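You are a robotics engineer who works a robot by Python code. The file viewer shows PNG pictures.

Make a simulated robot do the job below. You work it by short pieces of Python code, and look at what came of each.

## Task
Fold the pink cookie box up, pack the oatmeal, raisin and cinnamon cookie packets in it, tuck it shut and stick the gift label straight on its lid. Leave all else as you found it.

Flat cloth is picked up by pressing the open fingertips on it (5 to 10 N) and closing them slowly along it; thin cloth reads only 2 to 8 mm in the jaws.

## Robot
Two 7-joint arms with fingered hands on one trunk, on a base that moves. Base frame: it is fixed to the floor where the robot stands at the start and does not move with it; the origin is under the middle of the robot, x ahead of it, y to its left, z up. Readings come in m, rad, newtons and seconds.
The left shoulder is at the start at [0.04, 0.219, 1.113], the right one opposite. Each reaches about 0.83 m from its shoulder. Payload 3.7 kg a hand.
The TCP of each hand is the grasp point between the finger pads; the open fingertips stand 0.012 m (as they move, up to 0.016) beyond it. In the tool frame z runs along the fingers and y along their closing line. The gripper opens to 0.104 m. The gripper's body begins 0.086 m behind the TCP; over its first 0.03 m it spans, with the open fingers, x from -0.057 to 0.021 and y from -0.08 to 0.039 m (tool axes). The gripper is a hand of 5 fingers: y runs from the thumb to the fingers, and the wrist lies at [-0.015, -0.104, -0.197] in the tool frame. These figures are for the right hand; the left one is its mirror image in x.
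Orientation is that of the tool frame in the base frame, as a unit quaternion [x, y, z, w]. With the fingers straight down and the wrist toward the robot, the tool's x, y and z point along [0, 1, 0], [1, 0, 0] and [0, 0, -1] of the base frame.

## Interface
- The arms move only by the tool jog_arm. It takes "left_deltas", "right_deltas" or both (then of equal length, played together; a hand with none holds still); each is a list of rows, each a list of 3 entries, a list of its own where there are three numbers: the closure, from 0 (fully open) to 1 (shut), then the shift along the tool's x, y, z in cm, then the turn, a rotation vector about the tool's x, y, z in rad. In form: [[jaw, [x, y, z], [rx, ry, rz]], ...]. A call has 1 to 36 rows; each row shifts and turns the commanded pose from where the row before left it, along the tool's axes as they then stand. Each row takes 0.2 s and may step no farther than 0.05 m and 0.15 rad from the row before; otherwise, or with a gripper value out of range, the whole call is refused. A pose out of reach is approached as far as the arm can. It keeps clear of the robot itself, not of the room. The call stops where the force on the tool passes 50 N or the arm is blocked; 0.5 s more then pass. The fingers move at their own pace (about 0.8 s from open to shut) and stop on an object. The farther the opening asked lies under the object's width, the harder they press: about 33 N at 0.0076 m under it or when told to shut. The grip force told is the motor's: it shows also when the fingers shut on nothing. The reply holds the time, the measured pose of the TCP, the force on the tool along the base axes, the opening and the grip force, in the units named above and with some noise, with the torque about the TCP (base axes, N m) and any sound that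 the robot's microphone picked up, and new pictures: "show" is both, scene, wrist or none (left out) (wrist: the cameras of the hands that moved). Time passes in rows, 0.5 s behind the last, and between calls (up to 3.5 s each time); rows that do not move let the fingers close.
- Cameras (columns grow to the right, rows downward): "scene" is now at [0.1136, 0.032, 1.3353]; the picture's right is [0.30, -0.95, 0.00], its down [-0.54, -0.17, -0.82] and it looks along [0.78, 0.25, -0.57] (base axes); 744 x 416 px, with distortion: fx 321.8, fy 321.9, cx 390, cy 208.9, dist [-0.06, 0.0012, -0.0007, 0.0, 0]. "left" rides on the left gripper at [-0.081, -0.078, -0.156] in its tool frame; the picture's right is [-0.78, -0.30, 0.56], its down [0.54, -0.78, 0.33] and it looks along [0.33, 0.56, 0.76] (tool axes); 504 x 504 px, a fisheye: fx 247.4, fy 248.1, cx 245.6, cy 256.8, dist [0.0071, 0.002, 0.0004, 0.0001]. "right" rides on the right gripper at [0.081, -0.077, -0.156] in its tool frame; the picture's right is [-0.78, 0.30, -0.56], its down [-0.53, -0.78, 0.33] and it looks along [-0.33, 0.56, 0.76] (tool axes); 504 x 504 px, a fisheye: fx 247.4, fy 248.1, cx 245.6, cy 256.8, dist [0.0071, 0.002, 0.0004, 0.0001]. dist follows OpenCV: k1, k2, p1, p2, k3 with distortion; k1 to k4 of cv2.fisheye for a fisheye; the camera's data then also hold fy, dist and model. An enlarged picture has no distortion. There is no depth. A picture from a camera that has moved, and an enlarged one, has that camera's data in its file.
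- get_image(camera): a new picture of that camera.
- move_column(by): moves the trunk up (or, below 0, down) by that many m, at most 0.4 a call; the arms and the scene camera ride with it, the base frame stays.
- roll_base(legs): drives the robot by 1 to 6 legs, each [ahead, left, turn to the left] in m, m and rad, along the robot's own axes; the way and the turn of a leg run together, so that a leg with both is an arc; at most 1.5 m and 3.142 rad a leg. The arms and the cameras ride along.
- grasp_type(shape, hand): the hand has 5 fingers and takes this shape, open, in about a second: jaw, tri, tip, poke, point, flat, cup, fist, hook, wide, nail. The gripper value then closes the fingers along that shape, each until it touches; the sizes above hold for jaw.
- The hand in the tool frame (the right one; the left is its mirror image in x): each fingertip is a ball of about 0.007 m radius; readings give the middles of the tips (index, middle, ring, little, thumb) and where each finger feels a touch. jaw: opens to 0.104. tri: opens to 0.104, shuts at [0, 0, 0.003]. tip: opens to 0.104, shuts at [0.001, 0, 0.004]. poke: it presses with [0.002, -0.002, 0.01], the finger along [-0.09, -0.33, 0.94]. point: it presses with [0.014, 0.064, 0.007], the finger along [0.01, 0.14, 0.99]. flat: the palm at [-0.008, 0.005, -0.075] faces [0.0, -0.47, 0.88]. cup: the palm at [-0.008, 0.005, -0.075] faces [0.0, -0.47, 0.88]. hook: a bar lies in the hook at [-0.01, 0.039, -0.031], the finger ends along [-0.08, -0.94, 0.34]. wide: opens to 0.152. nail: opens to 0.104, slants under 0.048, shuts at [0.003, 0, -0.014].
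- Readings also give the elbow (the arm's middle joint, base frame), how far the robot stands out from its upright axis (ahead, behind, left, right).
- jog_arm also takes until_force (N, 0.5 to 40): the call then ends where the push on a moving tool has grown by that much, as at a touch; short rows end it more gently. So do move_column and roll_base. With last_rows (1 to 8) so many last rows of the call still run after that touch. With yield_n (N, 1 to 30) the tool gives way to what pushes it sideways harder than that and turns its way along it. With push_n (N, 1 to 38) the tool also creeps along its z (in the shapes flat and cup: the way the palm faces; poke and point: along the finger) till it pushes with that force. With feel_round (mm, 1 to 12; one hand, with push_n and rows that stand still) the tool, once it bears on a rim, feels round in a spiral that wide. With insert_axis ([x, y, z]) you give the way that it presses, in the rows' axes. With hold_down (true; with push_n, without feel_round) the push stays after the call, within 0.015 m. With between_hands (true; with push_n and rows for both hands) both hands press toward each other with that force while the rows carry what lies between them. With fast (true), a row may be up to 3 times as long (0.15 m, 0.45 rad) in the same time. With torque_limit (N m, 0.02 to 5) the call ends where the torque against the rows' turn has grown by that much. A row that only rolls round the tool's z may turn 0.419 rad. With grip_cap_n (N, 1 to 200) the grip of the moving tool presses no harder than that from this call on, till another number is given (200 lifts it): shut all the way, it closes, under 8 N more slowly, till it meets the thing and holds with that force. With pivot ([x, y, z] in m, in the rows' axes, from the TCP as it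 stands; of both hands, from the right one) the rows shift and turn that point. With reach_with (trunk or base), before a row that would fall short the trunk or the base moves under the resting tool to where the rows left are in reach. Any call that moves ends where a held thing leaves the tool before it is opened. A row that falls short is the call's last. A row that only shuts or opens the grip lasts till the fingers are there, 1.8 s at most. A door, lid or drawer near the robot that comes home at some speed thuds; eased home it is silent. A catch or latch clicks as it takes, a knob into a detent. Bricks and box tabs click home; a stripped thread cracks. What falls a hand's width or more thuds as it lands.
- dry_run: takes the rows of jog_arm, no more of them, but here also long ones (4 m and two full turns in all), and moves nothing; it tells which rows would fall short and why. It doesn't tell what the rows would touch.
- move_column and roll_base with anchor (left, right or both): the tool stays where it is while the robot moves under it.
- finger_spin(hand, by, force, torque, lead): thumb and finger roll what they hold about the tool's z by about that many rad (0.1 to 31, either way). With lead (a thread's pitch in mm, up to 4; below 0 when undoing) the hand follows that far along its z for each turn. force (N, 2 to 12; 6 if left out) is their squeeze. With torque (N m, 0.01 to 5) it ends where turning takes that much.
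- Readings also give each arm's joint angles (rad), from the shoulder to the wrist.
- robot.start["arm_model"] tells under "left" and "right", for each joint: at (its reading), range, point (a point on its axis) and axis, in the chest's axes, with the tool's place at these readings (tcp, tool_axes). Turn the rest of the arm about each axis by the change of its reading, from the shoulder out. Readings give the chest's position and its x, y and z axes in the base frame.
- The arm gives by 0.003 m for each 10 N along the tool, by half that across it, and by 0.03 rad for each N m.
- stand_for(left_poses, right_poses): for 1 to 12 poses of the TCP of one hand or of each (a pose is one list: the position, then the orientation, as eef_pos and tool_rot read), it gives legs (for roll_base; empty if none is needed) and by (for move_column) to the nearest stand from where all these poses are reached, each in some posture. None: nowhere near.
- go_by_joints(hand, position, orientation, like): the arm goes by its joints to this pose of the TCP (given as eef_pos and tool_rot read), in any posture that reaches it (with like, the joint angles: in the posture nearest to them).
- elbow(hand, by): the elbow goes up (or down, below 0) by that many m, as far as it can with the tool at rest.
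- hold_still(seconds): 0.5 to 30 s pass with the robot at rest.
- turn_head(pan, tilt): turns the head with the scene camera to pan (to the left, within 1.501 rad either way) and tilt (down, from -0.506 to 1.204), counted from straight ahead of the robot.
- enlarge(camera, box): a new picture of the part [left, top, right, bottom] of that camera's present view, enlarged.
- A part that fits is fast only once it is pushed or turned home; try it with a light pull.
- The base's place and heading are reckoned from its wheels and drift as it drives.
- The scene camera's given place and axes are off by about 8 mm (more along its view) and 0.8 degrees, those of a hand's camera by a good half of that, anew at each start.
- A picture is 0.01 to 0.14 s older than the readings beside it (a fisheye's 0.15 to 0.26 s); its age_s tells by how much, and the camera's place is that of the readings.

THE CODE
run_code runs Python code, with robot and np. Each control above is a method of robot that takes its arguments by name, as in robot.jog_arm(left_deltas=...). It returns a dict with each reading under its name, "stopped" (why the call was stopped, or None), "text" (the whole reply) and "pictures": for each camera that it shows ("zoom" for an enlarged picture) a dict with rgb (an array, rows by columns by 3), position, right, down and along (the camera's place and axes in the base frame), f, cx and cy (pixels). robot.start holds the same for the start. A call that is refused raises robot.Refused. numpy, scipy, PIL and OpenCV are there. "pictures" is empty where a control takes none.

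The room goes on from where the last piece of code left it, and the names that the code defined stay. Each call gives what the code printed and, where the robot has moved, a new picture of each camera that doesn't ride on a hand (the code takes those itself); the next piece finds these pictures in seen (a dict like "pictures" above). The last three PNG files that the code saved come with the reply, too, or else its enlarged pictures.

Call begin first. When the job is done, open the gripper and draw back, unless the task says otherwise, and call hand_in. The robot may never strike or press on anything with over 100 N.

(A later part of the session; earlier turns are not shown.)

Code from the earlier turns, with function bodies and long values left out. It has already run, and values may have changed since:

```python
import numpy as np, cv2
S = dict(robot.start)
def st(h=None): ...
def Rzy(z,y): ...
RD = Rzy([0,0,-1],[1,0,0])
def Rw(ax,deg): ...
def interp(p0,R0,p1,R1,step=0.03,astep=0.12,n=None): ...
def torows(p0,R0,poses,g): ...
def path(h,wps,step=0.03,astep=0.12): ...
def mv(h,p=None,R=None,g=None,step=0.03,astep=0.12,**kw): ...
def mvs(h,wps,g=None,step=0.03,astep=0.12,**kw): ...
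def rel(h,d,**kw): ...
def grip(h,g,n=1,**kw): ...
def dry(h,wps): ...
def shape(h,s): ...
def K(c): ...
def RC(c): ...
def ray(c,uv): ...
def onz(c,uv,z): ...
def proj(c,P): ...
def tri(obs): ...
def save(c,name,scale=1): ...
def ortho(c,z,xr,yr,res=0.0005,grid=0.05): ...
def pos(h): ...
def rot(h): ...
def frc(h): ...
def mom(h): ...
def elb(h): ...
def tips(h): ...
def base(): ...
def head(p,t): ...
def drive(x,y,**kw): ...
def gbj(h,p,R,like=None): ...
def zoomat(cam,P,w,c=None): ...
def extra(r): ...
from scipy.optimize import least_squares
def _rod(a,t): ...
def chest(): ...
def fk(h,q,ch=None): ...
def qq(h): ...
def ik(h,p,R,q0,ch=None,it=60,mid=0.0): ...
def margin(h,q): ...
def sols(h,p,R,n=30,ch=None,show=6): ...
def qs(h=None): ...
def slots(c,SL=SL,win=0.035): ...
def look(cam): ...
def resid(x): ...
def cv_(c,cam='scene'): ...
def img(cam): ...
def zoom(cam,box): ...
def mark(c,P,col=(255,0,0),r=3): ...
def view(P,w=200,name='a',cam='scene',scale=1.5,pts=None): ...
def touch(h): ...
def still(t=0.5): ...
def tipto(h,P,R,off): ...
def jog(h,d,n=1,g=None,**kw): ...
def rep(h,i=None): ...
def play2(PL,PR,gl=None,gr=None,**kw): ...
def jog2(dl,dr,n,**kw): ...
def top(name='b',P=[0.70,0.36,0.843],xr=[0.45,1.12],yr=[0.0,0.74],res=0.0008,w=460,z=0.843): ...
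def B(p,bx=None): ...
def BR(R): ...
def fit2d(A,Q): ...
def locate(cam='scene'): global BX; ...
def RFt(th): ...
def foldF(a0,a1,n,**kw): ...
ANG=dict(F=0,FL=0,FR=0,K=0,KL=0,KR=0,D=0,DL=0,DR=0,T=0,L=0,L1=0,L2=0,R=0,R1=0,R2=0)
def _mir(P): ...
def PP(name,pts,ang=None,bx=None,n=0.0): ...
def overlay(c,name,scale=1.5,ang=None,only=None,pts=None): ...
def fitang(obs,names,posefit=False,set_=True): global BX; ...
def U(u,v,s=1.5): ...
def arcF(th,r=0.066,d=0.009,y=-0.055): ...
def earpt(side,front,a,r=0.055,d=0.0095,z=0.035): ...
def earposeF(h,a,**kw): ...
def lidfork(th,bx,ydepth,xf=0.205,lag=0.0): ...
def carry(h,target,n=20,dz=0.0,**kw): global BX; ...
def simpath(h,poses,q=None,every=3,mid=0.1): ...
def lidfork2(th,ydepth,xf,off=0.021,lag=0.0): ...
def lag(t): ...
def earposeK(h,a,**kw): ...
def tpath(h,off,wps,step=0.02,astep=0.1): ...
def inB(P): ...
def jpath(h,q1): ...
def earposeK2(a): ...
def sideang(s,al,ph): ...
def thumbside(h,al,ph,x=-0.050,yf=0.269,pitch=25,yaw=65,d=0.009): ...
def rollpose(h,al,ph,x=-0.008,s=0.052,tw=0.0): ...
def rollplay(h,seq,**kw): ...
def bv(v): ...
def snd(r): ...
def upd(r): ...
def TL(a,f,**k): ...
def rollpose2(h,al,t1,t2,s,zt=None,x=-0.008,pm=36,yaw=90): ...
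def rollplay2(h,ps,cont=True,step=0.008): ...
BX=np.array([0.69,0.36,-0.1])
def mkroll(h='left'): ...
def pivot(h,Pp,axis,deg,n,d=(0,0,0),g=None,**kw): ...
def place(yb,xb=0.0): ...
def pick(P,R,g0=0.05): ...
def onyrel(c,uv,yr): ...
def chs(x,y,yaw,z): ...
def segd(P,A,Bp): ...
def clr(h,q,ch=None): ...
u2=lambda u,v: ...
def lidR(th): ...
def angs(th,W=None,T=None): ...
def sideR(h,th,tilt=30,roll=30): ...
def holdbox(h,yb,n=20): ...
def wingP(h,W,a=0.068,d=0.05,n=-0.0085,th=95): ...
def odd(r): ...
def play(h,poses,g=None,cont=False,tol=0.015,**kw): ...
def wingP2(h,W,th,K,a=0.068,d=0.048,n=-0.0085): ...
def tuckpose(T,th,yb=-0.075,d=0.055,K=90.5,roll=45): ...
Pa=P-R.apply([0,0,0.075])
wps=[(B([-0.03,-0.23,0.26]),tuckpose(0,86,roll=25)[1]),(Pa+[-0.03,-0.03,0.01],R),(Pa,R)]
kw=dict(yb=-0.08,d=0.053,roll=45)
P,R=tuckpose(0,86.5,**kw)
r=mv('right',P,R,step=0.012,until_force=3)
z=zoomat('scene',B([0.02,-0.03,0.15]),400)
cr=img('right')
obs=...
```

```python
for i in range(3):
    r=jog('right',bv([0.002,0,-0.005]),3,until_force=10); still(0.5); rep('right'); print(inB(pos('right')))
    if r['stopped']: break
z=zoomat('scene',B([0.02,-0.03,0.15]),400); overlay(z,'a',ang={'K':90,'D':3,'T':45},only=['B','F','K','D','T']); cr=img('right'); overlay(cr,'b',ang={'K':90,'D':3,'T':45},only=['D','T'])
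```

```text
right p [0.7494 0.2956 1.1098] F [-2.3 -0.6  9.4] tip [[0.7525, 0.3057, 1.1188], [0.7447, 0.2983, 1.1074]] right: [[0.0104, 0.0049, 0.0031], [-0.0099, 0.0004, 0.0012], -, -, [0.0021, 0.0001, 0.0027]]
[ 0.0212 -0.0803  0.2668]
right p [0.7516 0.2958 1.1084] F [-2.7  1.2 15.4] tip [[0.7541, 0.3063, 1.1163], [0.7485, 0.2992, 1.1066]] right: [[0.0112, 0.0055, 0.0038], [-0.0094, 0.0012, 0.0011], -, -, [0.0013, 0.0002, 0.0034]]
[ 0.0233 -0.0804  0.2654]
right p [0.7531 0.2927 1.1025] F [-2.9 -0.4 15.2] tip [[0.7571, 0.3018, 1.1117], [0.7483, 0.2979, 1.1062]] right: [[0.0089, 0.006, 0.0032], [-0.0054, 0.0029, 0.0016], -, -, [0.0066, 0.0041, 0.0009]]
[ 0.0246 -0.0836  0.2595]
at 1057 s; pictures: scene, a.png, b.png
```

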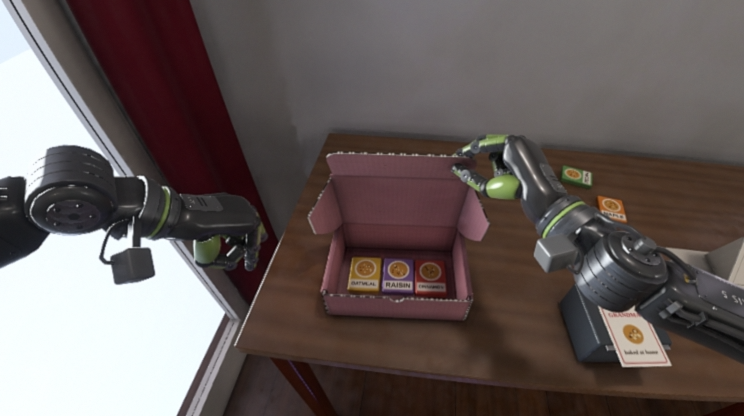

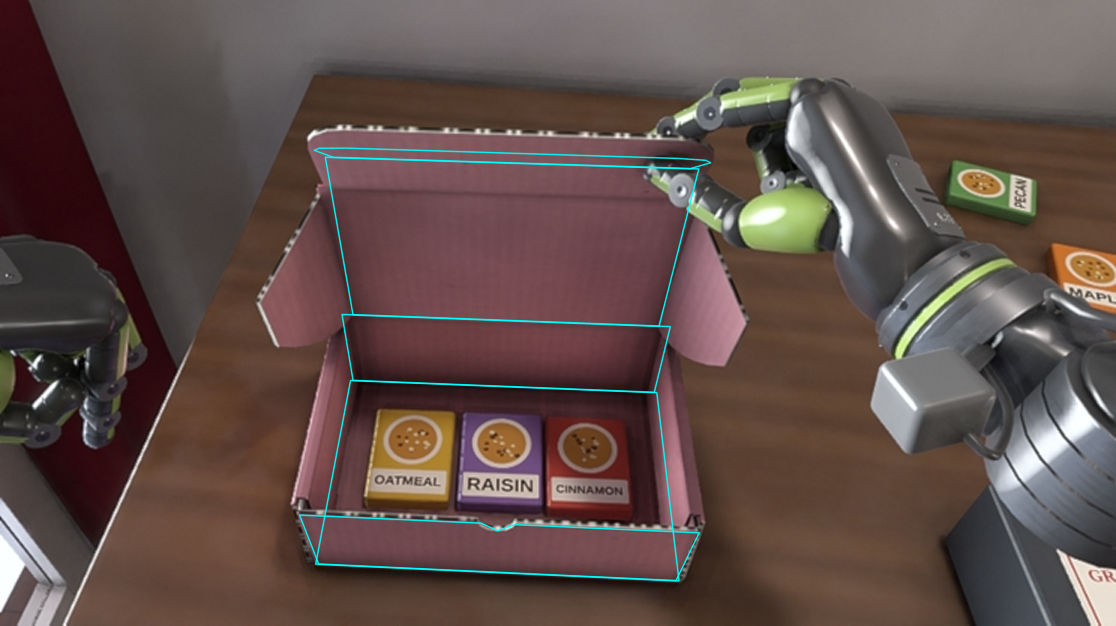

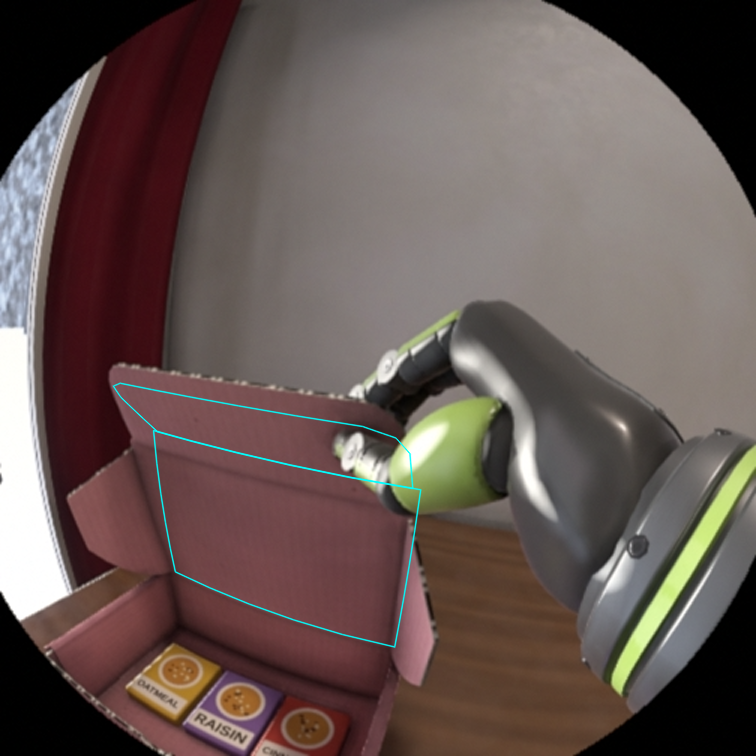

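```python
obs=[(z,U(296,514),'F',(-0.1545,0.118)),(z,U(700,529),'F',(-0.1545,-0.118)),(z,U(684,580),'R',(-0.0775,-0.121)),(z,U(317,186),'D',(0.3035,0.11)),(z,U(258,301),'DL',(0.273,0.178)),(z,U(278,345),'DL',(0.219,0.178)),(z,U(747,321),'DR',(0.273,-0.178)),(z,U(725,364),'DR',(0.219,-0.178)),(z,U(340,127),'T',(0.3765,0.084)),(cr,U(123,365),'T',(0.3765,0.084)),(cr,U(131,449),'D',(0.3035,0.11)),(cr,U(68,497),'DL',(0.273,0.178)),(cr,U(411,520),'D',(0.3035,-0.11))]
fitang(obs,['K','D','T','DL','DR'],posefit=True)
offP=np.array(S['left_fingertips'])[0]
Rp=BR(Rw('z',-25)*Rw('y',-55)*RD)
Ps=PP('D',(0.1545+0.132,0.02),n=0.0085); print(inB(Ps))
poses=tpath('left',offP,[(B([-0.08,0.12,0.19]),Rp),(Ps+bv([-0.04,0.01,-0.005]),Rp),(Ps,Rp)],step=0.03)
simpath('left',poses,every=3)
pr,Rr0=pos('right'),rot('right'); print('right cam',inB(pr+Rr0.apply([0.081,-0.077,-0.156])),'left cam',inB(poses[-1][0]+Rp.apply([-0.081,-0.078,-0.156])))
```

```text
{'K': 85.1, 'D': 20.2, 'T': 8.1, 'DL': 60.5, 'DR': 65.9} box [0.7215 0.3738] yaw 5.8 res mm [2.  1.  1.5 2.5 1.8 1.9 2.1 0.9 1.3 2.  5.1 3.6 4. ]
[0.0401 0.02   0.2013]
0 [ 1.16  1.51 -1.11  2.42  1.41 -0.91  0.25] e 0.000 elb [0.33 0.86 1.18] wr [0.53 0.66 1.19]
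2 [ 1.1   1.57 -1.13  2.48  1.2  -0.7   0.41] e 0.010 elb [0.31 0.87 1.18] wr [0.51 0.65 1.18]
3 [ 1.04  1.59 -1.13  2.48  1.09 -0.59  0.49] e 0.022 elb [0.3  0.87 1.18] wr [0.51 0.66 1.17]
4 [ 0.93  1.6  -1.09  2.48  0.89 -0.48  0.64] e 0.033 elb [0.3  0.87 1.19] wr [0.51 0.66 1.15]
5 [ 0.93  1.6  -1.18  2.48  0.57 -0.38  0.9 ] e 0.042 elb [0.3  0.87 1.18] wr [0.5  0.66 1.13]
6 [ 0.97  1.59 -1.32  2.48  0.04 -0.34  1.35] e 0.050 elb [0.3  0.87 1.18] wr [0.5  0.66 1.11]
7 [ 1.    1.56 -1.47  2.48 -0.5  -0.42  1.79] e 0.056 elb [0.31 0.87 1.17] wr [0.49 0.65 1.09]
8 [ 1.02  1.5  -1.62  2.48 -0.85 -0.58  2.03] e 0.059 elb [0.32 0.86 1.16] wr [0.48 0.64 1.06]
9 [ 0.96  1.42 -1.69  2.48 -1.04 -0.78  2.08] e 0.058 elb [0.34 0.86 1.14] wr [0.47 0.62 1.03]
10 [ 0.85  1.32 -1.68  2.48 -1.15 -0.97  2.05] e 0.053 elb [0.36 0.85 1.12] wr [0.46 0.59 1.01]
11 [ 0.87  1.21 -1.61  2.48 -0.98 -0.99  1.9 ] e 0.045 elb [0.39 0.84 1.1 ] wr [0.47 0.57 1.02]
12 [ 0.89  1.11 -1.56  2.48 -0.83 -1.03  1.77] e 0.035 elb [0.41 0.83 1.08] wr [0.49 0.55 1.04]
13 [ 0.91  1.02 -1.51  2.48 -0.69 -1.08  1.65] e 0.021 elb [0.44 0.81 1.07] wr [0.49 0.53 1.05]
14 [ 0.92  0.94 -1.45  2.48 -0.58 -1.13  1.55] e 0.006 elb [0.45 0.8  1.06] wr [0.5  0.51 1.06]
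15 [ 0.91  0.86 -1.4   2.44 -0.52 -1.14  1.48] e 0.000 elb [0.47 0.78 1.05] wr [0.51 0.49 1.07]
17 [ 0.91  0.8  -1.3   2.32 -0.44 -1.04  1.44] e 0.000 elb [0.48 0.77 1.04] wr [0.55 0.49 1.07]
right cam [-0.1536 -0.1265  0.3206] left cam [-0.1512  0.0223  0.2288]
at 1057 s; pictures: none, as the robot has not moved
```

```python
jog('right',bv([-0.001,0,0.003]),2); still(0.5); rep('right'); print(mom('right'))
Rp=BR(Rw('z',-42)*Rw('y',-52)*RD)
Ps=PP('D',(0.1545+0.130,-0.035),n=0.0085); print(inB(Ps))
for wps in ([(B([-0.055,0.17,0.13]),BR(Rw('z',-42)*Rw('y',-20)*RD)),(B([-0.045,0.06,0.135]),BR(Rw('z',-42)*Rw('y',-45)*RD)),(B([-0.02,0.0,0.17]),Rp),(Ps+bv([-0.02,0.005,-0.005]),Rp)],):
    poses=tpath('left',offP,wps,step=0.025)
    simpath('left',poses,every=2)
print('left cam',inB(poses[-1][0]+Rp.apply([-0.081,-0.078,-0.156])))
rows=torows(pos('left'),rot('left'),poses,0.0); print(len(rows)); print(robot.dry_run(left_deltas=rows)['text'])
```

```text
right p [0.7528 0.2931 1.102 ] F [-1.9 -2.  10.2] tip [[0.7578, 0.3045, 1.1118], [0.7485, 0.2979, 1.1047]] right: [[0.0113, 0.0065, 0.0035], [-0.0076, 0.0031, 0.003], -, -, [0.0057, 0.0029, 0.0017]]
[-0.1208 -0.0014  0.1   ]
[ 0.0407 -0.035   0.1994]
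0 [ 1.14  1.49 -1.13  2.38  1.42 -0.88  0.21] e 0.000 elb [0.33 0.86 1.17] wr [0.54 0.66 1.18]
2 [ 1.02  1.5  -1.17  2.42  1.13 -0.63  0.39] e 0.000 elb [0.33 0.86 1.17] wr [0.53 0.65 1.15]
4 [ 0.88  1.45 -1.18  2.45  0.63 -0.48  0.77] e 0.000 elb [0.34 0.86 1.15] wr [0.52 0.64 1.11]
6 [ 0.68  1.32 -1.1   2.47  0.08 -0.49  1.15] e 0.000 elb [0.36 0.85 1.11] wr [0.51 0.6  1.08]
8 [ 0.47  1.12 -1.    2.44 -0.3  -0.53  1.29] e 0.000 elb [0.37 0.83 1.05] wr [0.51 0.57 1.05]
10 [ 0.54  0.95 -1.01  2.4  -0.28 -0.6   1.21] e 0.000 elb [0.4  0.8  1.02] wr [0.52 0.53 1.05]
12 [ 0.63  0.82 -1.03  2.34 -0.23 -0.65  1.15] e 0.000 elb [0.44 0.77 1.  ] wr [0.55 0.51 1.06]
14 [ 0.74  0.74 -1.05  2.25 -0.13 -0.67  1.09] e 0.000 elb [0.47 0.75 1.01] wr [0.58 0.49 1.08]
left cam [-0.1604  0.027   0.2309]
15
every row is in reach
left fingertips at the last pose, as now bent (base frame): [[0.546, 0.618, 1.038], [0.508, 0.638, 1.066], [0.502, 0.656, 1.068], [0.499, 0.669, 1.071], [0.509, 0.622, 1.062]]
at 1058 s; pictures: scene
```

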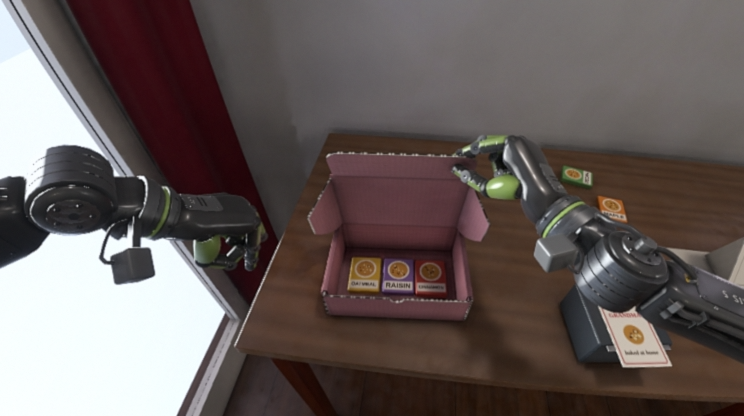

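```python
shape('left','point'); offP=np.array(S['left_fingertips'])[0]; print(np.array(S['left_fingertips']))
upd(robot.move_column(by=0.045,anchor='right')); rep('right'); rep('left'); qs()
Rp=BR(Rw('z',-32)*Rw('y',-56)*RD); Rq=BR(Rw('z',-62)*Rw('y',-22)*RD)
Ps=PP('D',(0.1545+0.128,-0.035),n=0.0085); print(inB(Ps))
wps=[(B([-0.075,0.17,0.125]),Rq),(B([-0.075,0.0,0.115]),Rq),(B([-0.02,-0.03,0.15]),BR(Rw('z',-45)*Rw('y',-42)*RD)),(Ps+bv([-0.02,0.0,-0.008]),Rp)]
poses=tpath('left',offP,wps,step=0.025)
simpath('left',poses,every=3)
print('left cam',inB(poses[-1][0]+Rp.apply([-0.081,-0.078,-0.156])))
rows=torows(pos('left'),rot('left'),poses,0.0); print(len(rows)); print(robot.dry_run(left_deltas=rows)['text'])
```

```text
[[-0.0139  0.062  -0.0001]
 [ 0.0094 -0.0084 -0.0523]
 [ 0.025  -0.0097 -0.0606]
 [ 0.0383 -0.0111 -0.0611]
 [-0.0192  0.0343 -0.0274]]
right p [0.7516 0.2942 1.103 ] F [-2.6 -1.7 11.5] tip [[0.7558, 0.3051, 1.1124], [0.7463, 0.2993, 1.1045]] right: [[0.0107, 0.0059, 0.0035], [-0.0072, 0.0032, 0.0019], -, -, [0.0046, 0.0026, 0.002]]
left p [0.6182 0.5816 1.0458] F [-0.3  0.6  0.1] tip [[0.6546, 0.534, 1.0424], [0.631, 0.5478, 1.0725]] 
left [ 1.208  1.466 -1.11   2.363  1.508 -1.035  0.176] elbow [0.3431 0.8625 1.2138]
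right [ 0.85   0.963 -1.166  2.267 -0.377 -0.606  1.998] elbow [ 0.4827 -0.1346  1.1002]
[ 0.0412 -0.035   0.1974]
0 [ 1.11  1.56 -1.15  2.35  1.54 -0.83  0.01] e 0.000 elb [0.31 0.86 1.22] wr [0.54 0.68 1.21]
3 [ 0.92  1.63 -1.35  2.23  2.11 -0.39 -0.92] e 0.000 elb [0.29 0.86 1.23] wr [0.53 0.73 1.12]
6 [ 0.85  1.51 -1.38  2.23  2.05 -0.26 -0.96] e 0.000 elb [0.32 0.86 1.2 ] wr [0.53 0.69 1.09]
9 [ 0.81  1.29 -1.33  2.3   1.03 -0.32  0.06] e 0.000 elb [0.37 0.85 1.16] wr [0.54 0.62 1.08]
12 [ 0.6   1.07 -1.12  2.31  0.58 -0.47  0.42] e 0.000 elb [0.39 0.82 1.09] wr [0.54 0.57 1.07]
15 [ 0.26  0.86 -0.85  2.28  0.12 -0.47  0.64] e 0.000 elb [0.36 0.78 1.02] wr [0.53 0.54 1.04]
18 [ 0.06  0.59 -0.67  2.22 -0.2  -0.44  0.68] e 0.000 elb [0.33 0.72 0.96] wr [0.52 0.51 1.02]
20 [-0.02  0.39 -0.58  2.16 -0.4  -0.37  0.68] e 0.000 elb [0.31 0.66 0.93] wr [0.53 0.48 1.  ]
left cam [-0.1904  0.0181  0.1605]
21
every row is in reach
left fingertips at the last pose, as now bent (base frame): [[0.546, 0.613, 1.028], [0.461, 0.64, 1.007], [0.455, 0.655, 1.008], [0.453, 0.667, 1.011], [0.506, 0.611, 1.022]]
at 1061 s; pictures: scene
```

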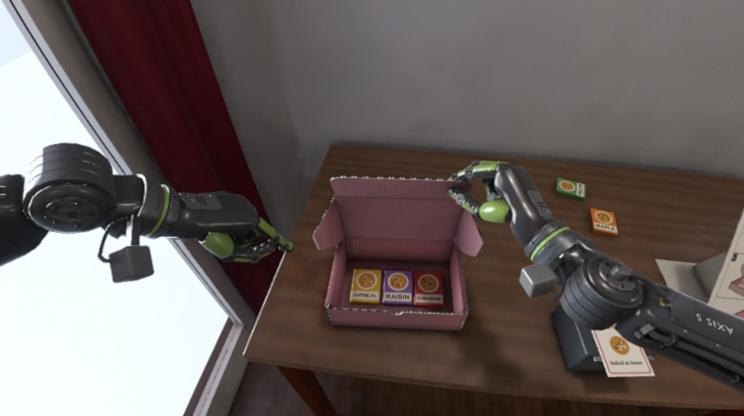

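```python
play('left',poses,g=0.0); rep('left'); rep('right'); qs('left'); print(inB(tips('left')[0]))
z=zoomat('scene',B([0.02,-0.03,0.15]),360); overlay(z,'a',only=['B','F','K','D','T']); cr=img('right'); overlay(cr,'b',only=['D','T'])
```

```text
left p [0.7239 0.365  0.9787] F [-0.8  0.2  0.4] tip [[0.7496, 0.3381, 1.0257], [0.7118, 0.3517, 1.0198]] 
right p [0.7525 0.2949 1.1007] F [-1.6  1.7 10.6] tip [[0.7575, 0.3041, 1.1086], [0.7482, 0.2996, 1.1002]] right: [[0.0085, 0.0061, 0.0039], [-0.007, 0.0016, 0.0019], -, -, [0.0036, 0.0025, 0.0021]]
left [ 0.012  0.417 -0.639  2.145 -0.539 -0.384  0.845] elbow [0.3187 0.6691 0.9307]
[ 0.0244 -0.0384  0.1827]
at 1066 s; pictures: scene, a.png, b.png
```

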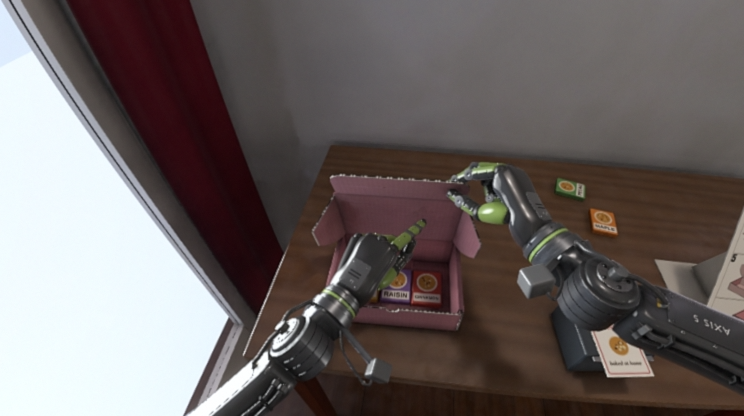

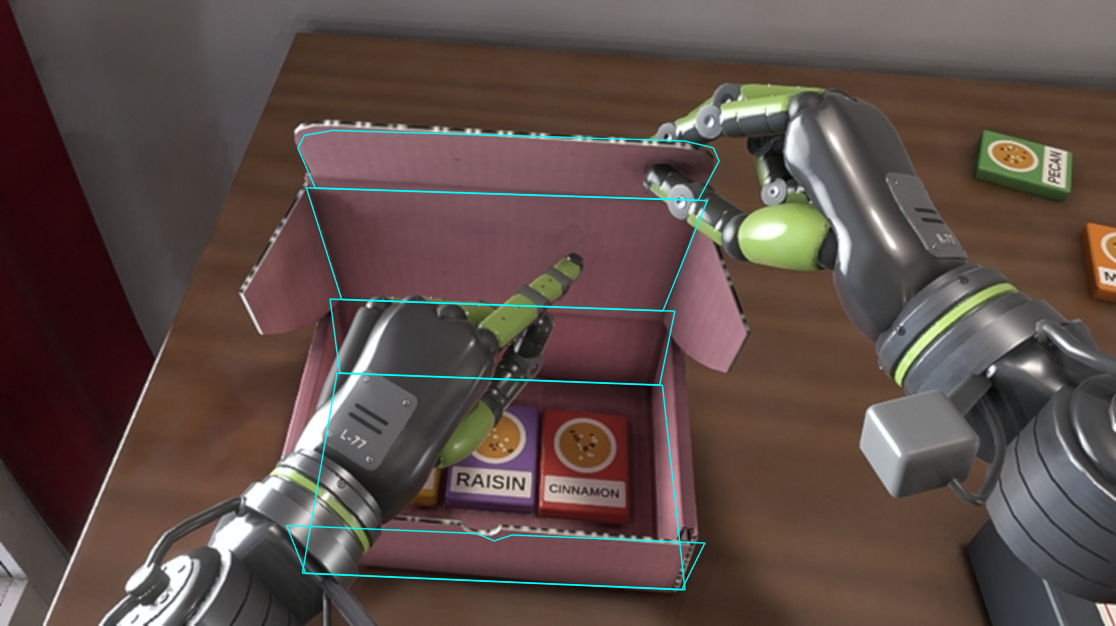

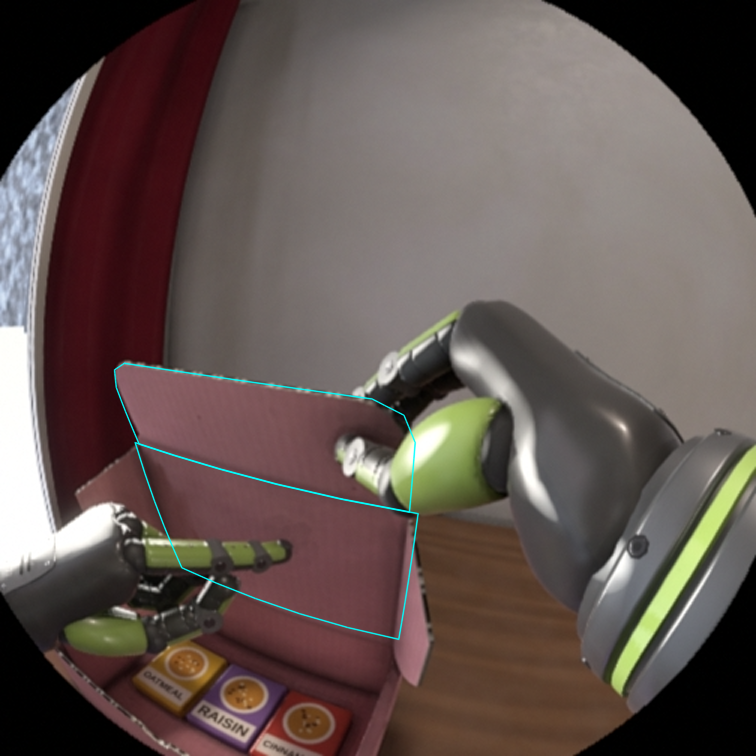

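```python
jog('left',bv([0.014,0,0.014]),4,until_force=2); rep('left'); print(inB(tips('left')[0]))
for i in range(3):
    r=jog2(bv([0.009,0,0.002]),bv([0.001,0,-0.002]),4,until_force=9); still(0.5); rep('left'); rep('right'); print(inB(tips('left')[0]),inB(pos('right')))
    if r['stopped']: break
z=zoomat('scene',B([0.02,-0.03,0.15]),360); overlay(z,'a',only=['B','F','K','D','T']); cr=img('right'); overlay(cr,'b',only=['D','T'])
```

```text
left p [0.7367 0.3676 0.9942] F [-0.3 -0.3  0. ] tip [[0.7625, 0.3406, 1.0411], [0.7246, 0.3542, 1.0353]] 
[ 0.0374 -0.0372  0.1981]
left p [0.7438 0.3694 0.9976] F [-1.6 -0.3 -1.8] tip [[0.7667, 0.3426, 1.0537], [0.7317, 0.3561, 1.0387]] left: [[-0.0113, 0.0696, 0.0012], -, -, -, -]
right p [0.754  0.2965 1.1   ] F [-0.1  2.  11.3] tip [[0.7566, 0.3092, 1.1106], [0.7488, 0.2997, 1.0988]] right: [[0.0127, 0.0046, 0.0043], [-0.0086, 0.0013, 0.001], -, -, [0.0025, 0.0001, 0.0021]]
[ 0.0418 -0.0356  0.2107] [ 0.0245 -0.0802  0.257 ]
left p [0.7552 0.3704 0.9988] F [-2.6  0.6  0.8] tip [[0.7804, 0.3436, 1.0494], [0.7429, 0.3571, 1.0399]] left: [[-0.0093, 0.0674, 0.0055], -, -, -, -]
right p [0.7578 0.2933 1.0957] F [0.7 1.2 7.1] tip [[0.7601, 0.3044, 1.1048], [0.7548, 0.2956, 1.0912]] right: [[0.0122, 0.0034, 0.0039], [-0.0065, 0.0014, 0.0028], -, -, [-0.0001, -0.0014, 0.0024]]
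[ 0.0555 -0.036   0.2064] [ 0.028  -0.0837  0.2527]
left p [0.7635 0.3705 0.9994] F [-3.9 -0.7 -2.4] tip [[0.7882, 0.342, 1.052], [0.7514, 0.357, 1.0405]] left: [[-0.0107, 0.0687, 0.0053], -, -, -, -]
right p [0.7605 0.2935 1.0918] F [1.3 2.7 6. ] tip [[0.7582, 0.3065, 1.0998], [0.7565, 0.2953, 1.0876]] right: [[0.0146, 0.0015, 0.0037], [-0.0088, 0.0005, 0.0033], -, -, [0.0006, -0.002, 0.0021]]
[ 0.0632 -0.0384  0.209 ] [ 0.0307 -0.0839  0.2488]
at 1073 s; pictures: scene, a.png, b.png
```

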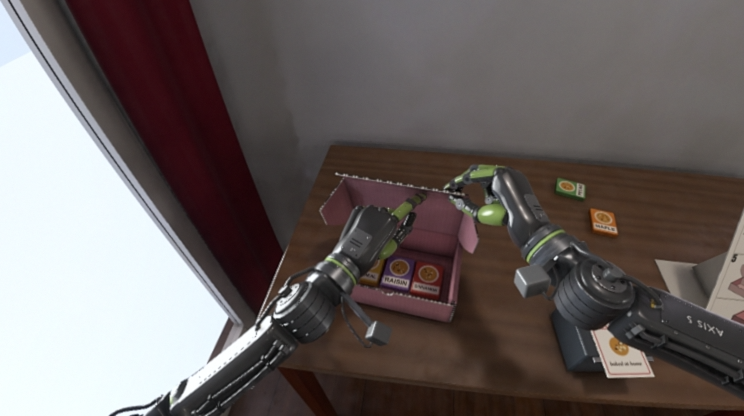

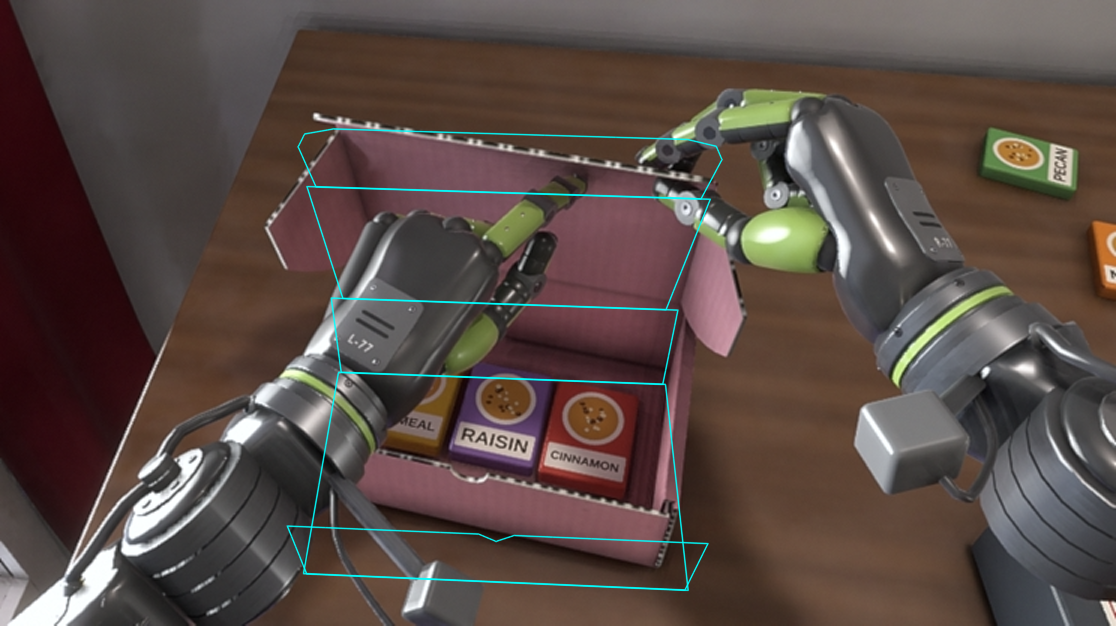

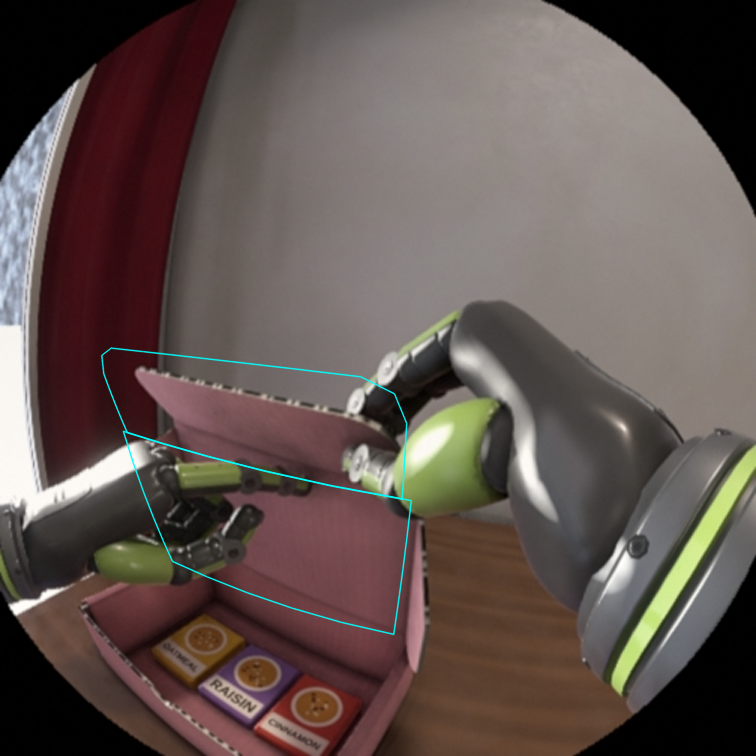

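```python
def fit6(obs,names,set_=True):
    global BX
    def mod(x,pn,xy):
        ang=dict(zip(names,x)); n=len(names); bx=BX+x[n:n+3]*[0.001,0.001,0.01]
        p=PP(pn,xy,ang,np.zeros(3))-[0,0,0.843]; t=x[n+3]; piv=np.array([0.078 if t>0 else -0.078,0,-0.003])
        return B(Rw('y',t).apply(p-piv)+piv,bx)
    f=lambda x:np.concatenate([np.cross(mod(x,pn,xy)-c['position'],ray(c,uv)[0])*1000 for c,uv,pn,xy in obs])
    s=least_squares(f,np.r_[[ANG[n] for n in names],0,0,0,0.5].astype(float)); n=len(names)
    bx=BX+s.x[n:n+3]*[0.001,0.001,0.01]
    if set_: ANG.update({k:round(float(v),1) for k,v in zip(names,s.x)}); BX=bx
    print({k:round(float(v),1) for k,v in zip(names,s.x)},'box',bx[:2],'yaw %.1f'%np.degrees(bx[2]),'tilt back %.1f'%s.x[-1],'res',np.linalg.norm(s.fun.reshape(-1,3),axis=1).round(1))
obs=[(z,U(672,510),'F',(-0.1545,-0.118)),(z,U(657,566),'R',(-0.0775,-0.121)),(z,U(468,480),'F',(-0.1445,0)),(z,U(266,228),'DL',(0.273,0.178)),(z,U(287,267),'DL',(0.219,0.178)),(z,U(745,312),'DR',(0.273,-0.178)),(z,U(725,354),'DR',(0.219,-0.178)),(z,U(316,116),'T',(0.366,0.102)),(cr,U(80,607),'F',(-0.1545,0.118)),(cr,U(139,371),'T',(0.37,0.099)),(cr,U(416,672),'DR',(0.219,-0.178)),(cr,U(427,620),'DR',(0.273,-0.178))]
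fit6(obs,['K','D','T','DL','DR'])
overlay(z,'a'); overlay(cr,'b'); print(inB(pos('right')),inB(tips('left')[0]))
```

```text
{'K': 91.2, 'D': 12.1, 'T': 33.2, 'DL': 63.7, 'DR': 67.9} box [0.7593 0.3783] yaw -5.2 tilt back 0.0 res [1.9 2.1 2.2 1.9 1.  1.5 0.9 1.9 1.6 3.3 2.4 0.6]
[ 0.0088 -0.0844  0.2488] [ 0.0321 -0.0335  0.209 ]
at 1073 s; pictures: a.png, b.png
```

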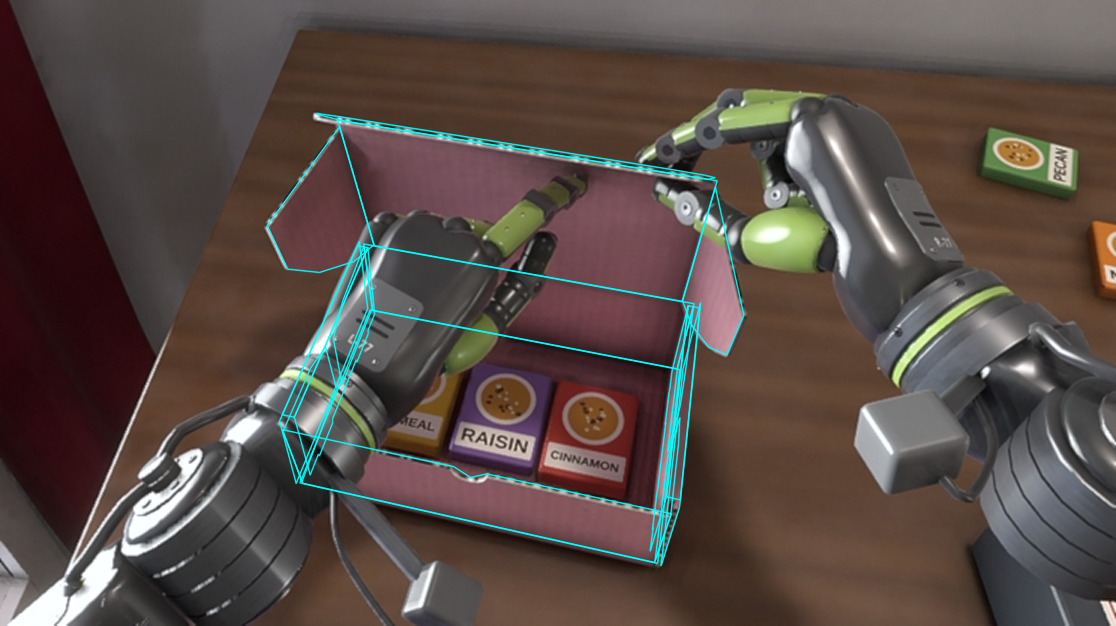

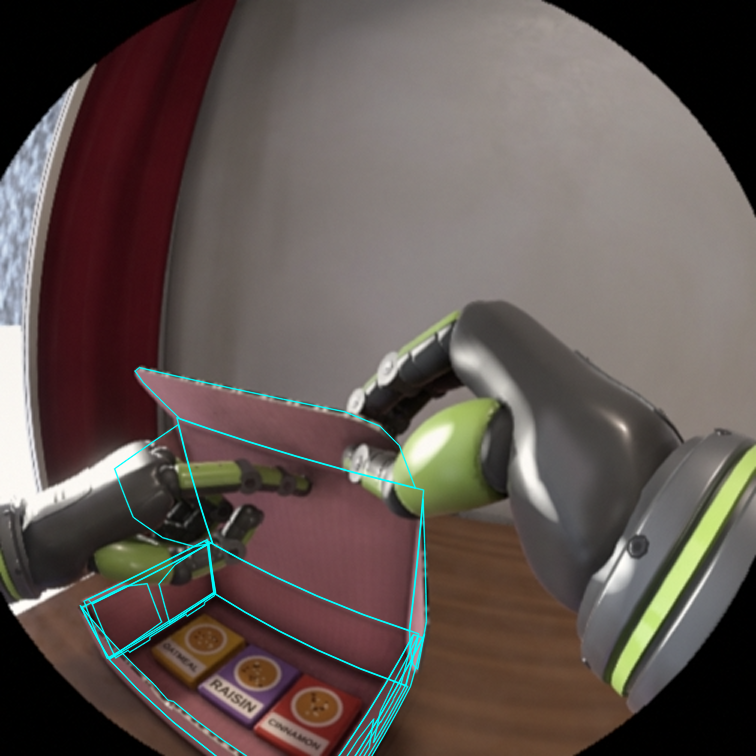

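```python
C=PP('T',(0.3035,-0.084)); ax=bv([0,-1,0])
p0,R0=pos('right'),rot('right')
poses=[]
for s_ in np.linspace(0,1,9)[1:]:
    poses.append((C+Rw(ax,24*s_).apply(p0-C)*(1-0.04*s_),Rw(ax,12*s_)*R0))
play('right',poses,until_force=10); still(0.5); rep('right'); rep('left'); qs('right')
z=zoomat('scene',B([0.02,-0.03,0.15]),360); overlay(z,'a',ang={'T':57},only=['B','F','K','D','T']); cr=img('right'); overlay(cr,'b',ang={'T':57},only=['D','T'])
```

```text
right p [0.7508 0.2935 1.0785] F [ 2.5 -0.3  7.7] tip [[0.7507, 0.3034, 1.0863], [0.7473, 0.2961, 1.0737]] right: [[0.0105, 0.003, 0.0051], [-0.0062, 0.0038, 0.0053], -, -, [0.0023, -0.0008, 0.0013]]
left p [0.7629 0.3708 0.9997] F [-3.4  1.5 -1.3] tip [[0.7876, 0.343, 1.0527], [0.7507, 0.3574, 1.0408]] left: [[-0.0104, 0.07, 0.0052], -, -, -, -]
right [ 0.553  0.883 -1.004  2.182 -0.906 -0.485  2.145] elbow [ 0.4497 -0.1177  1.0512]
at 1076 s; pictures: scene, a.png, b.png
```

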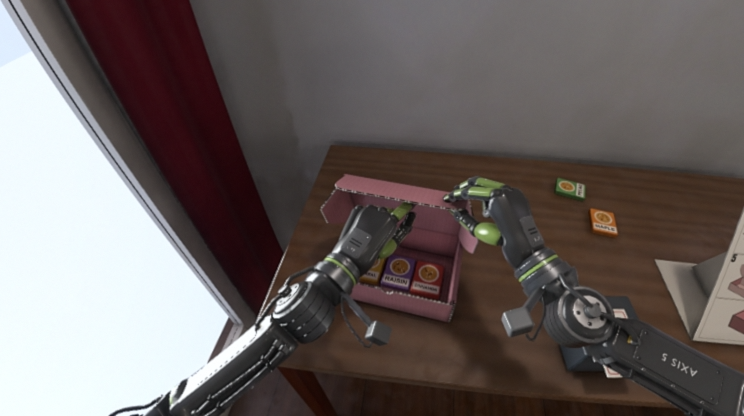

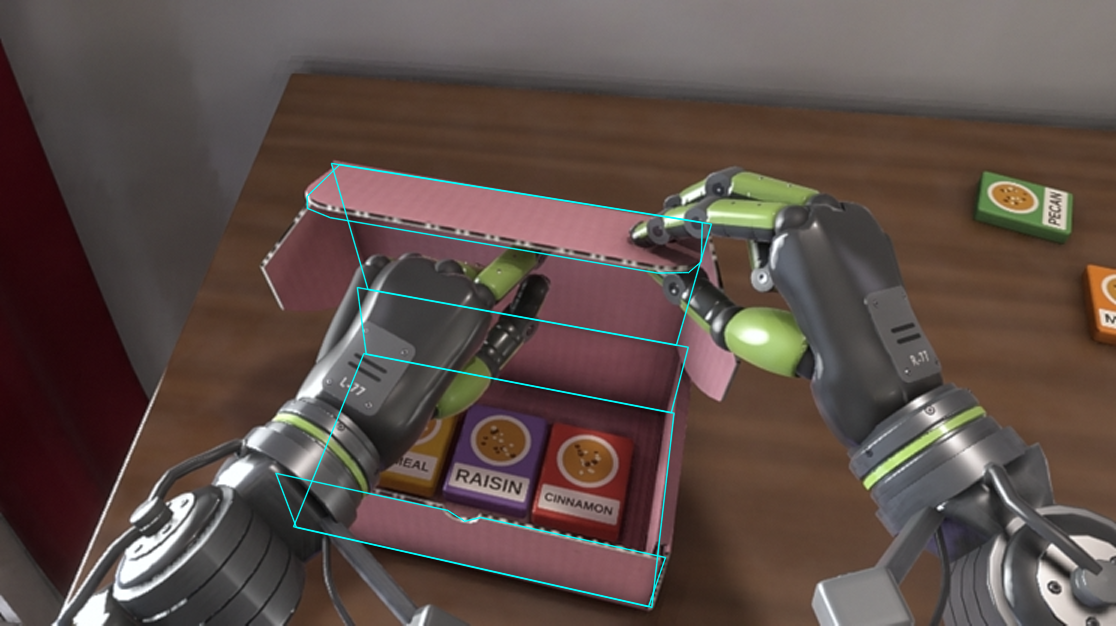

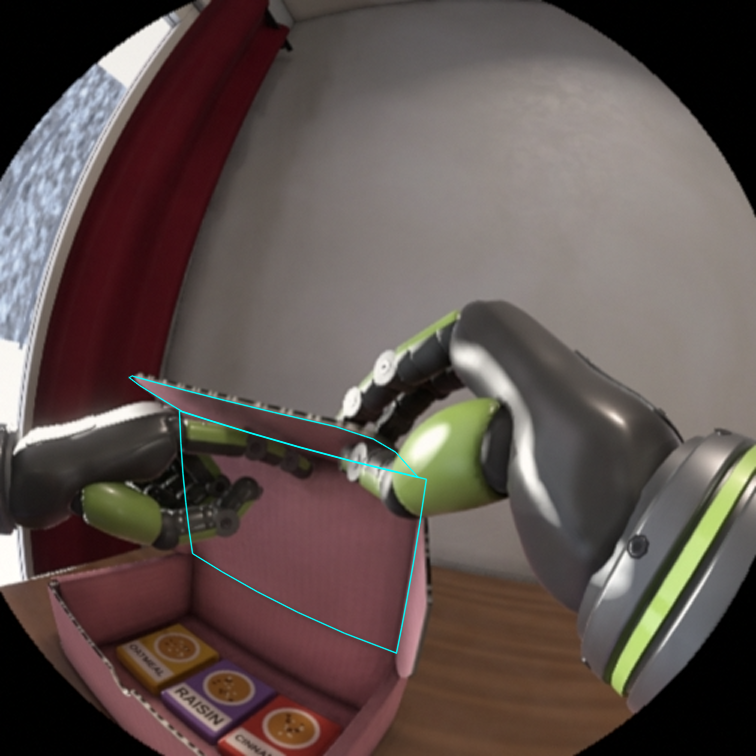

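```python
jog('left',bv([-0.008,0,-0.012]),4); rep('left'); rep('right')
Rq=BR(Rw('z',-57)*Rw('y',-22)*RD)
wps=[(B([-0.03,-0.03,0.15]),BR(Rw('z',-38)*Rw('y',-42)*RD)),(B([-0.095,0.0,0.125]),Rq),(B([-0.10,0.17,0.13]),Rq)]
play('left',tpath('left',offP,wps,step=0.025)); rep('right'); qs('left')
p0,R0=pos('right'),rot('right'); print(inB(p0))
poses=[]
for s_ in np.linspace(0,1,9)[1:]:
    poses.append((C+bv([0.008,0,0.002])*s_+Rw(ax,24*s_).apply(p0-C),Rw(ax,10*s_)*R0))
play('right',poses,until_force=10); still(0.5); rep('right'); qs('right'); print(inB(pos('right')))
z=zoomat('scene',B([0.02,-0.03,0.15]),360); overlay(z,'a',ang={'T':80,'D':9},only=['B','F','K','D','T']); cr=img('right'); overlay(cr,'b',ang={'T':80,'D':9},only=['D','T'])
```

```text
left p [0.7533 0.3711 0.9889] F [-0.9  0.5 -0.5] tip [[0.7781, 0.3436, 1.041], [0.7411, 0.3578, 1.03]] 
right p [0.7493 0.294  1.08  ] F [-1.8 -0.1  9.4] tip [[0.7514, 0.3021, 1.0873], [0.7458, 0.2966, 1.0752]] right: [[0.0071, 0.0022, 0.0049], [-0.0092, 0.0042, 0.0041], -, -, [0.0011, 0.0012, 0.0008]]
right p [0.7505 0.2937 1.0788] F [-2.1 -3.5 10. ] tip [[0.7515, 0.3034, 1.0879], [0.7477, 0.2986, 1.0756]] right: [[0.0087, 0.0041, 0.0047], [-0.0091, 0.0032, 0.0038], -, -, [0.0048, 0.0001, 0.0022]]
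left [ 2.026  1.415 -2.527  1.895 -0.339  0.557  1.475] elbow [0.3535 0.8646 1.2362]
[-0.0011 -0.085   0.2358]
right p [0.7534 0.296  1.0684] F [-3.8 -1.6 14.7] tip [[0.7519, 0.3064, 1.0764], [0.7514, 0.2998, 1.0654]] right: [[0.0102, 0.0033, 0.0051], [-0.0114, 0.0074, 0.0081], -, -, [0.003, 0.0001, 0.0018]]
right [ 0.41   0.805 -0.894  2.077 -1.468 -0.407  2.47 ] elbow [ 0.432  -0.1005  1.0163]
[ 0.0016 -0.0824  0.2254]
at 1084 s; pictures: scene, a.png, b.png
```

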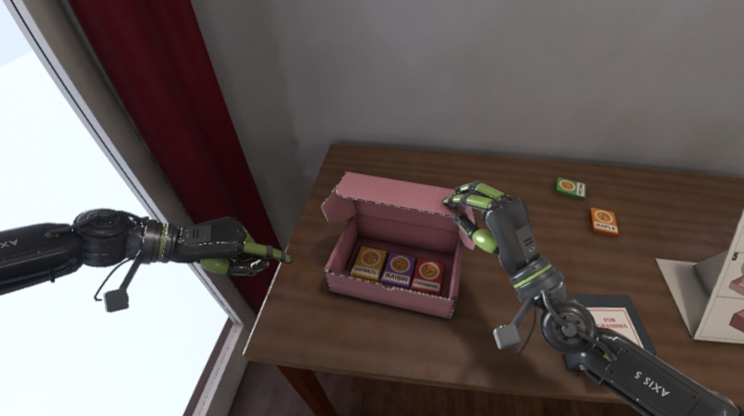

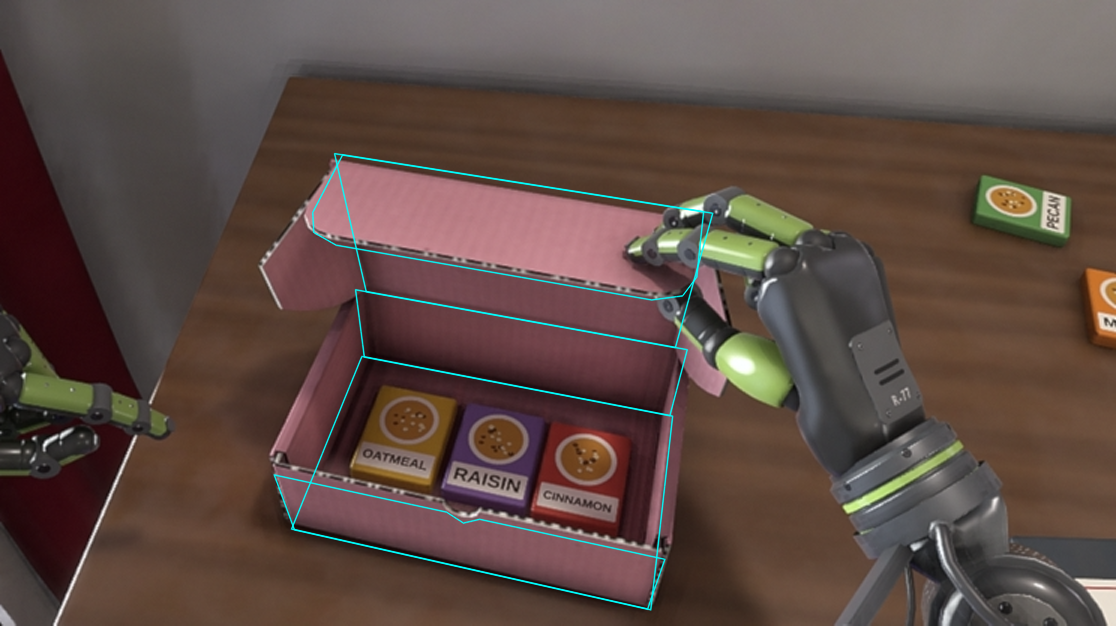

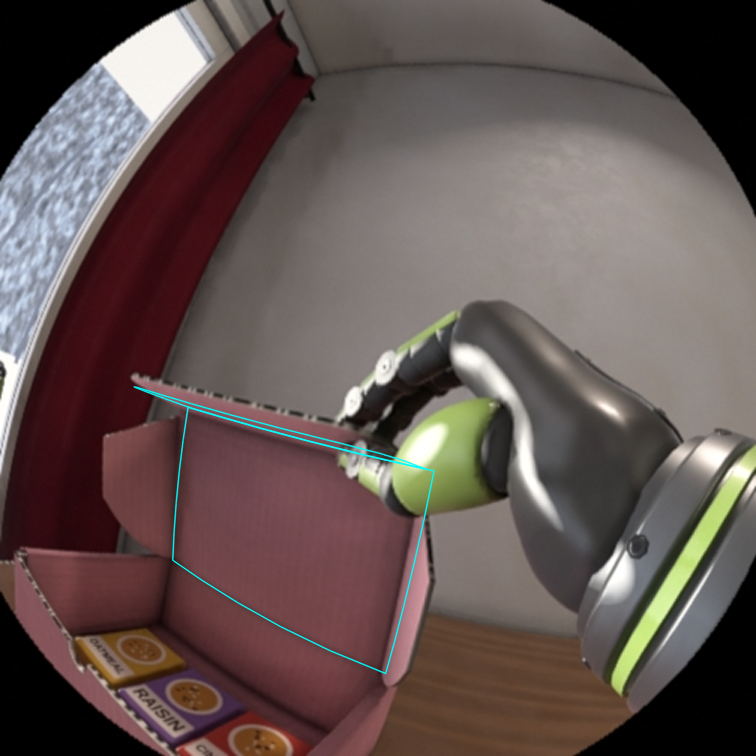

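```python
p0,R0=pos('right'),rot('right')
poses=[(C+Rw(ax,-30*s_).apply(p0-C),Rw(ax,-18*s_)*R0) for s_ in np.linspace(0,1,8)[1:]]
play('right',poses); still(0.5); rep('right')
grip('right',0.6,3); rep('right')
R0=rot('right'); mv('right',pos('right')-R0.apply([0,0,0.07]),None,step=0.015); rep('right'); qs('right')
z=zoomat('scene',B([0.02,-0.0,0.12]),330); overlay(z,'a',ang={'T':35,'D':9,'F':90}); cr=img('right'); overlay(cr,'b',ang={'T':35,'D':9,'F':90},only=['D','T','F','DL'])
```

```text
right p [0.7637 0.2933 1.0829] F [-1.6 -2.6  8.8] tip [[0.7648, 0.3034, 1.0913], [0.7601, 0.2966, 1.0798]] right: [[0.0107, 0.0031, 0.0051], [-0.0111, 0.0059, 0.0061], -, -, [0.0038, -0.0005, 0.0013]]
right p [0.7629 0.2936 1.0879] F [0.3 0.6 1. ] tip [[0.7778, 0.304, 1.1116], [0.7457, 0.2954, 1.065]] 
right p [0.7286 0.2452 1.1097] F [0.7 0.1 0.2] tip [[0.7444, 0.2558, 1.1328], [0.7106, 0.2469, 1.0875]] 
right [ 0.642  1.152 -0.977  2.36  -0.534 -0.494  2.119] elbow [ 0.4267 -0.1673  1.1143]
at 1091 s; pictures: scene, a.png, b.png
```

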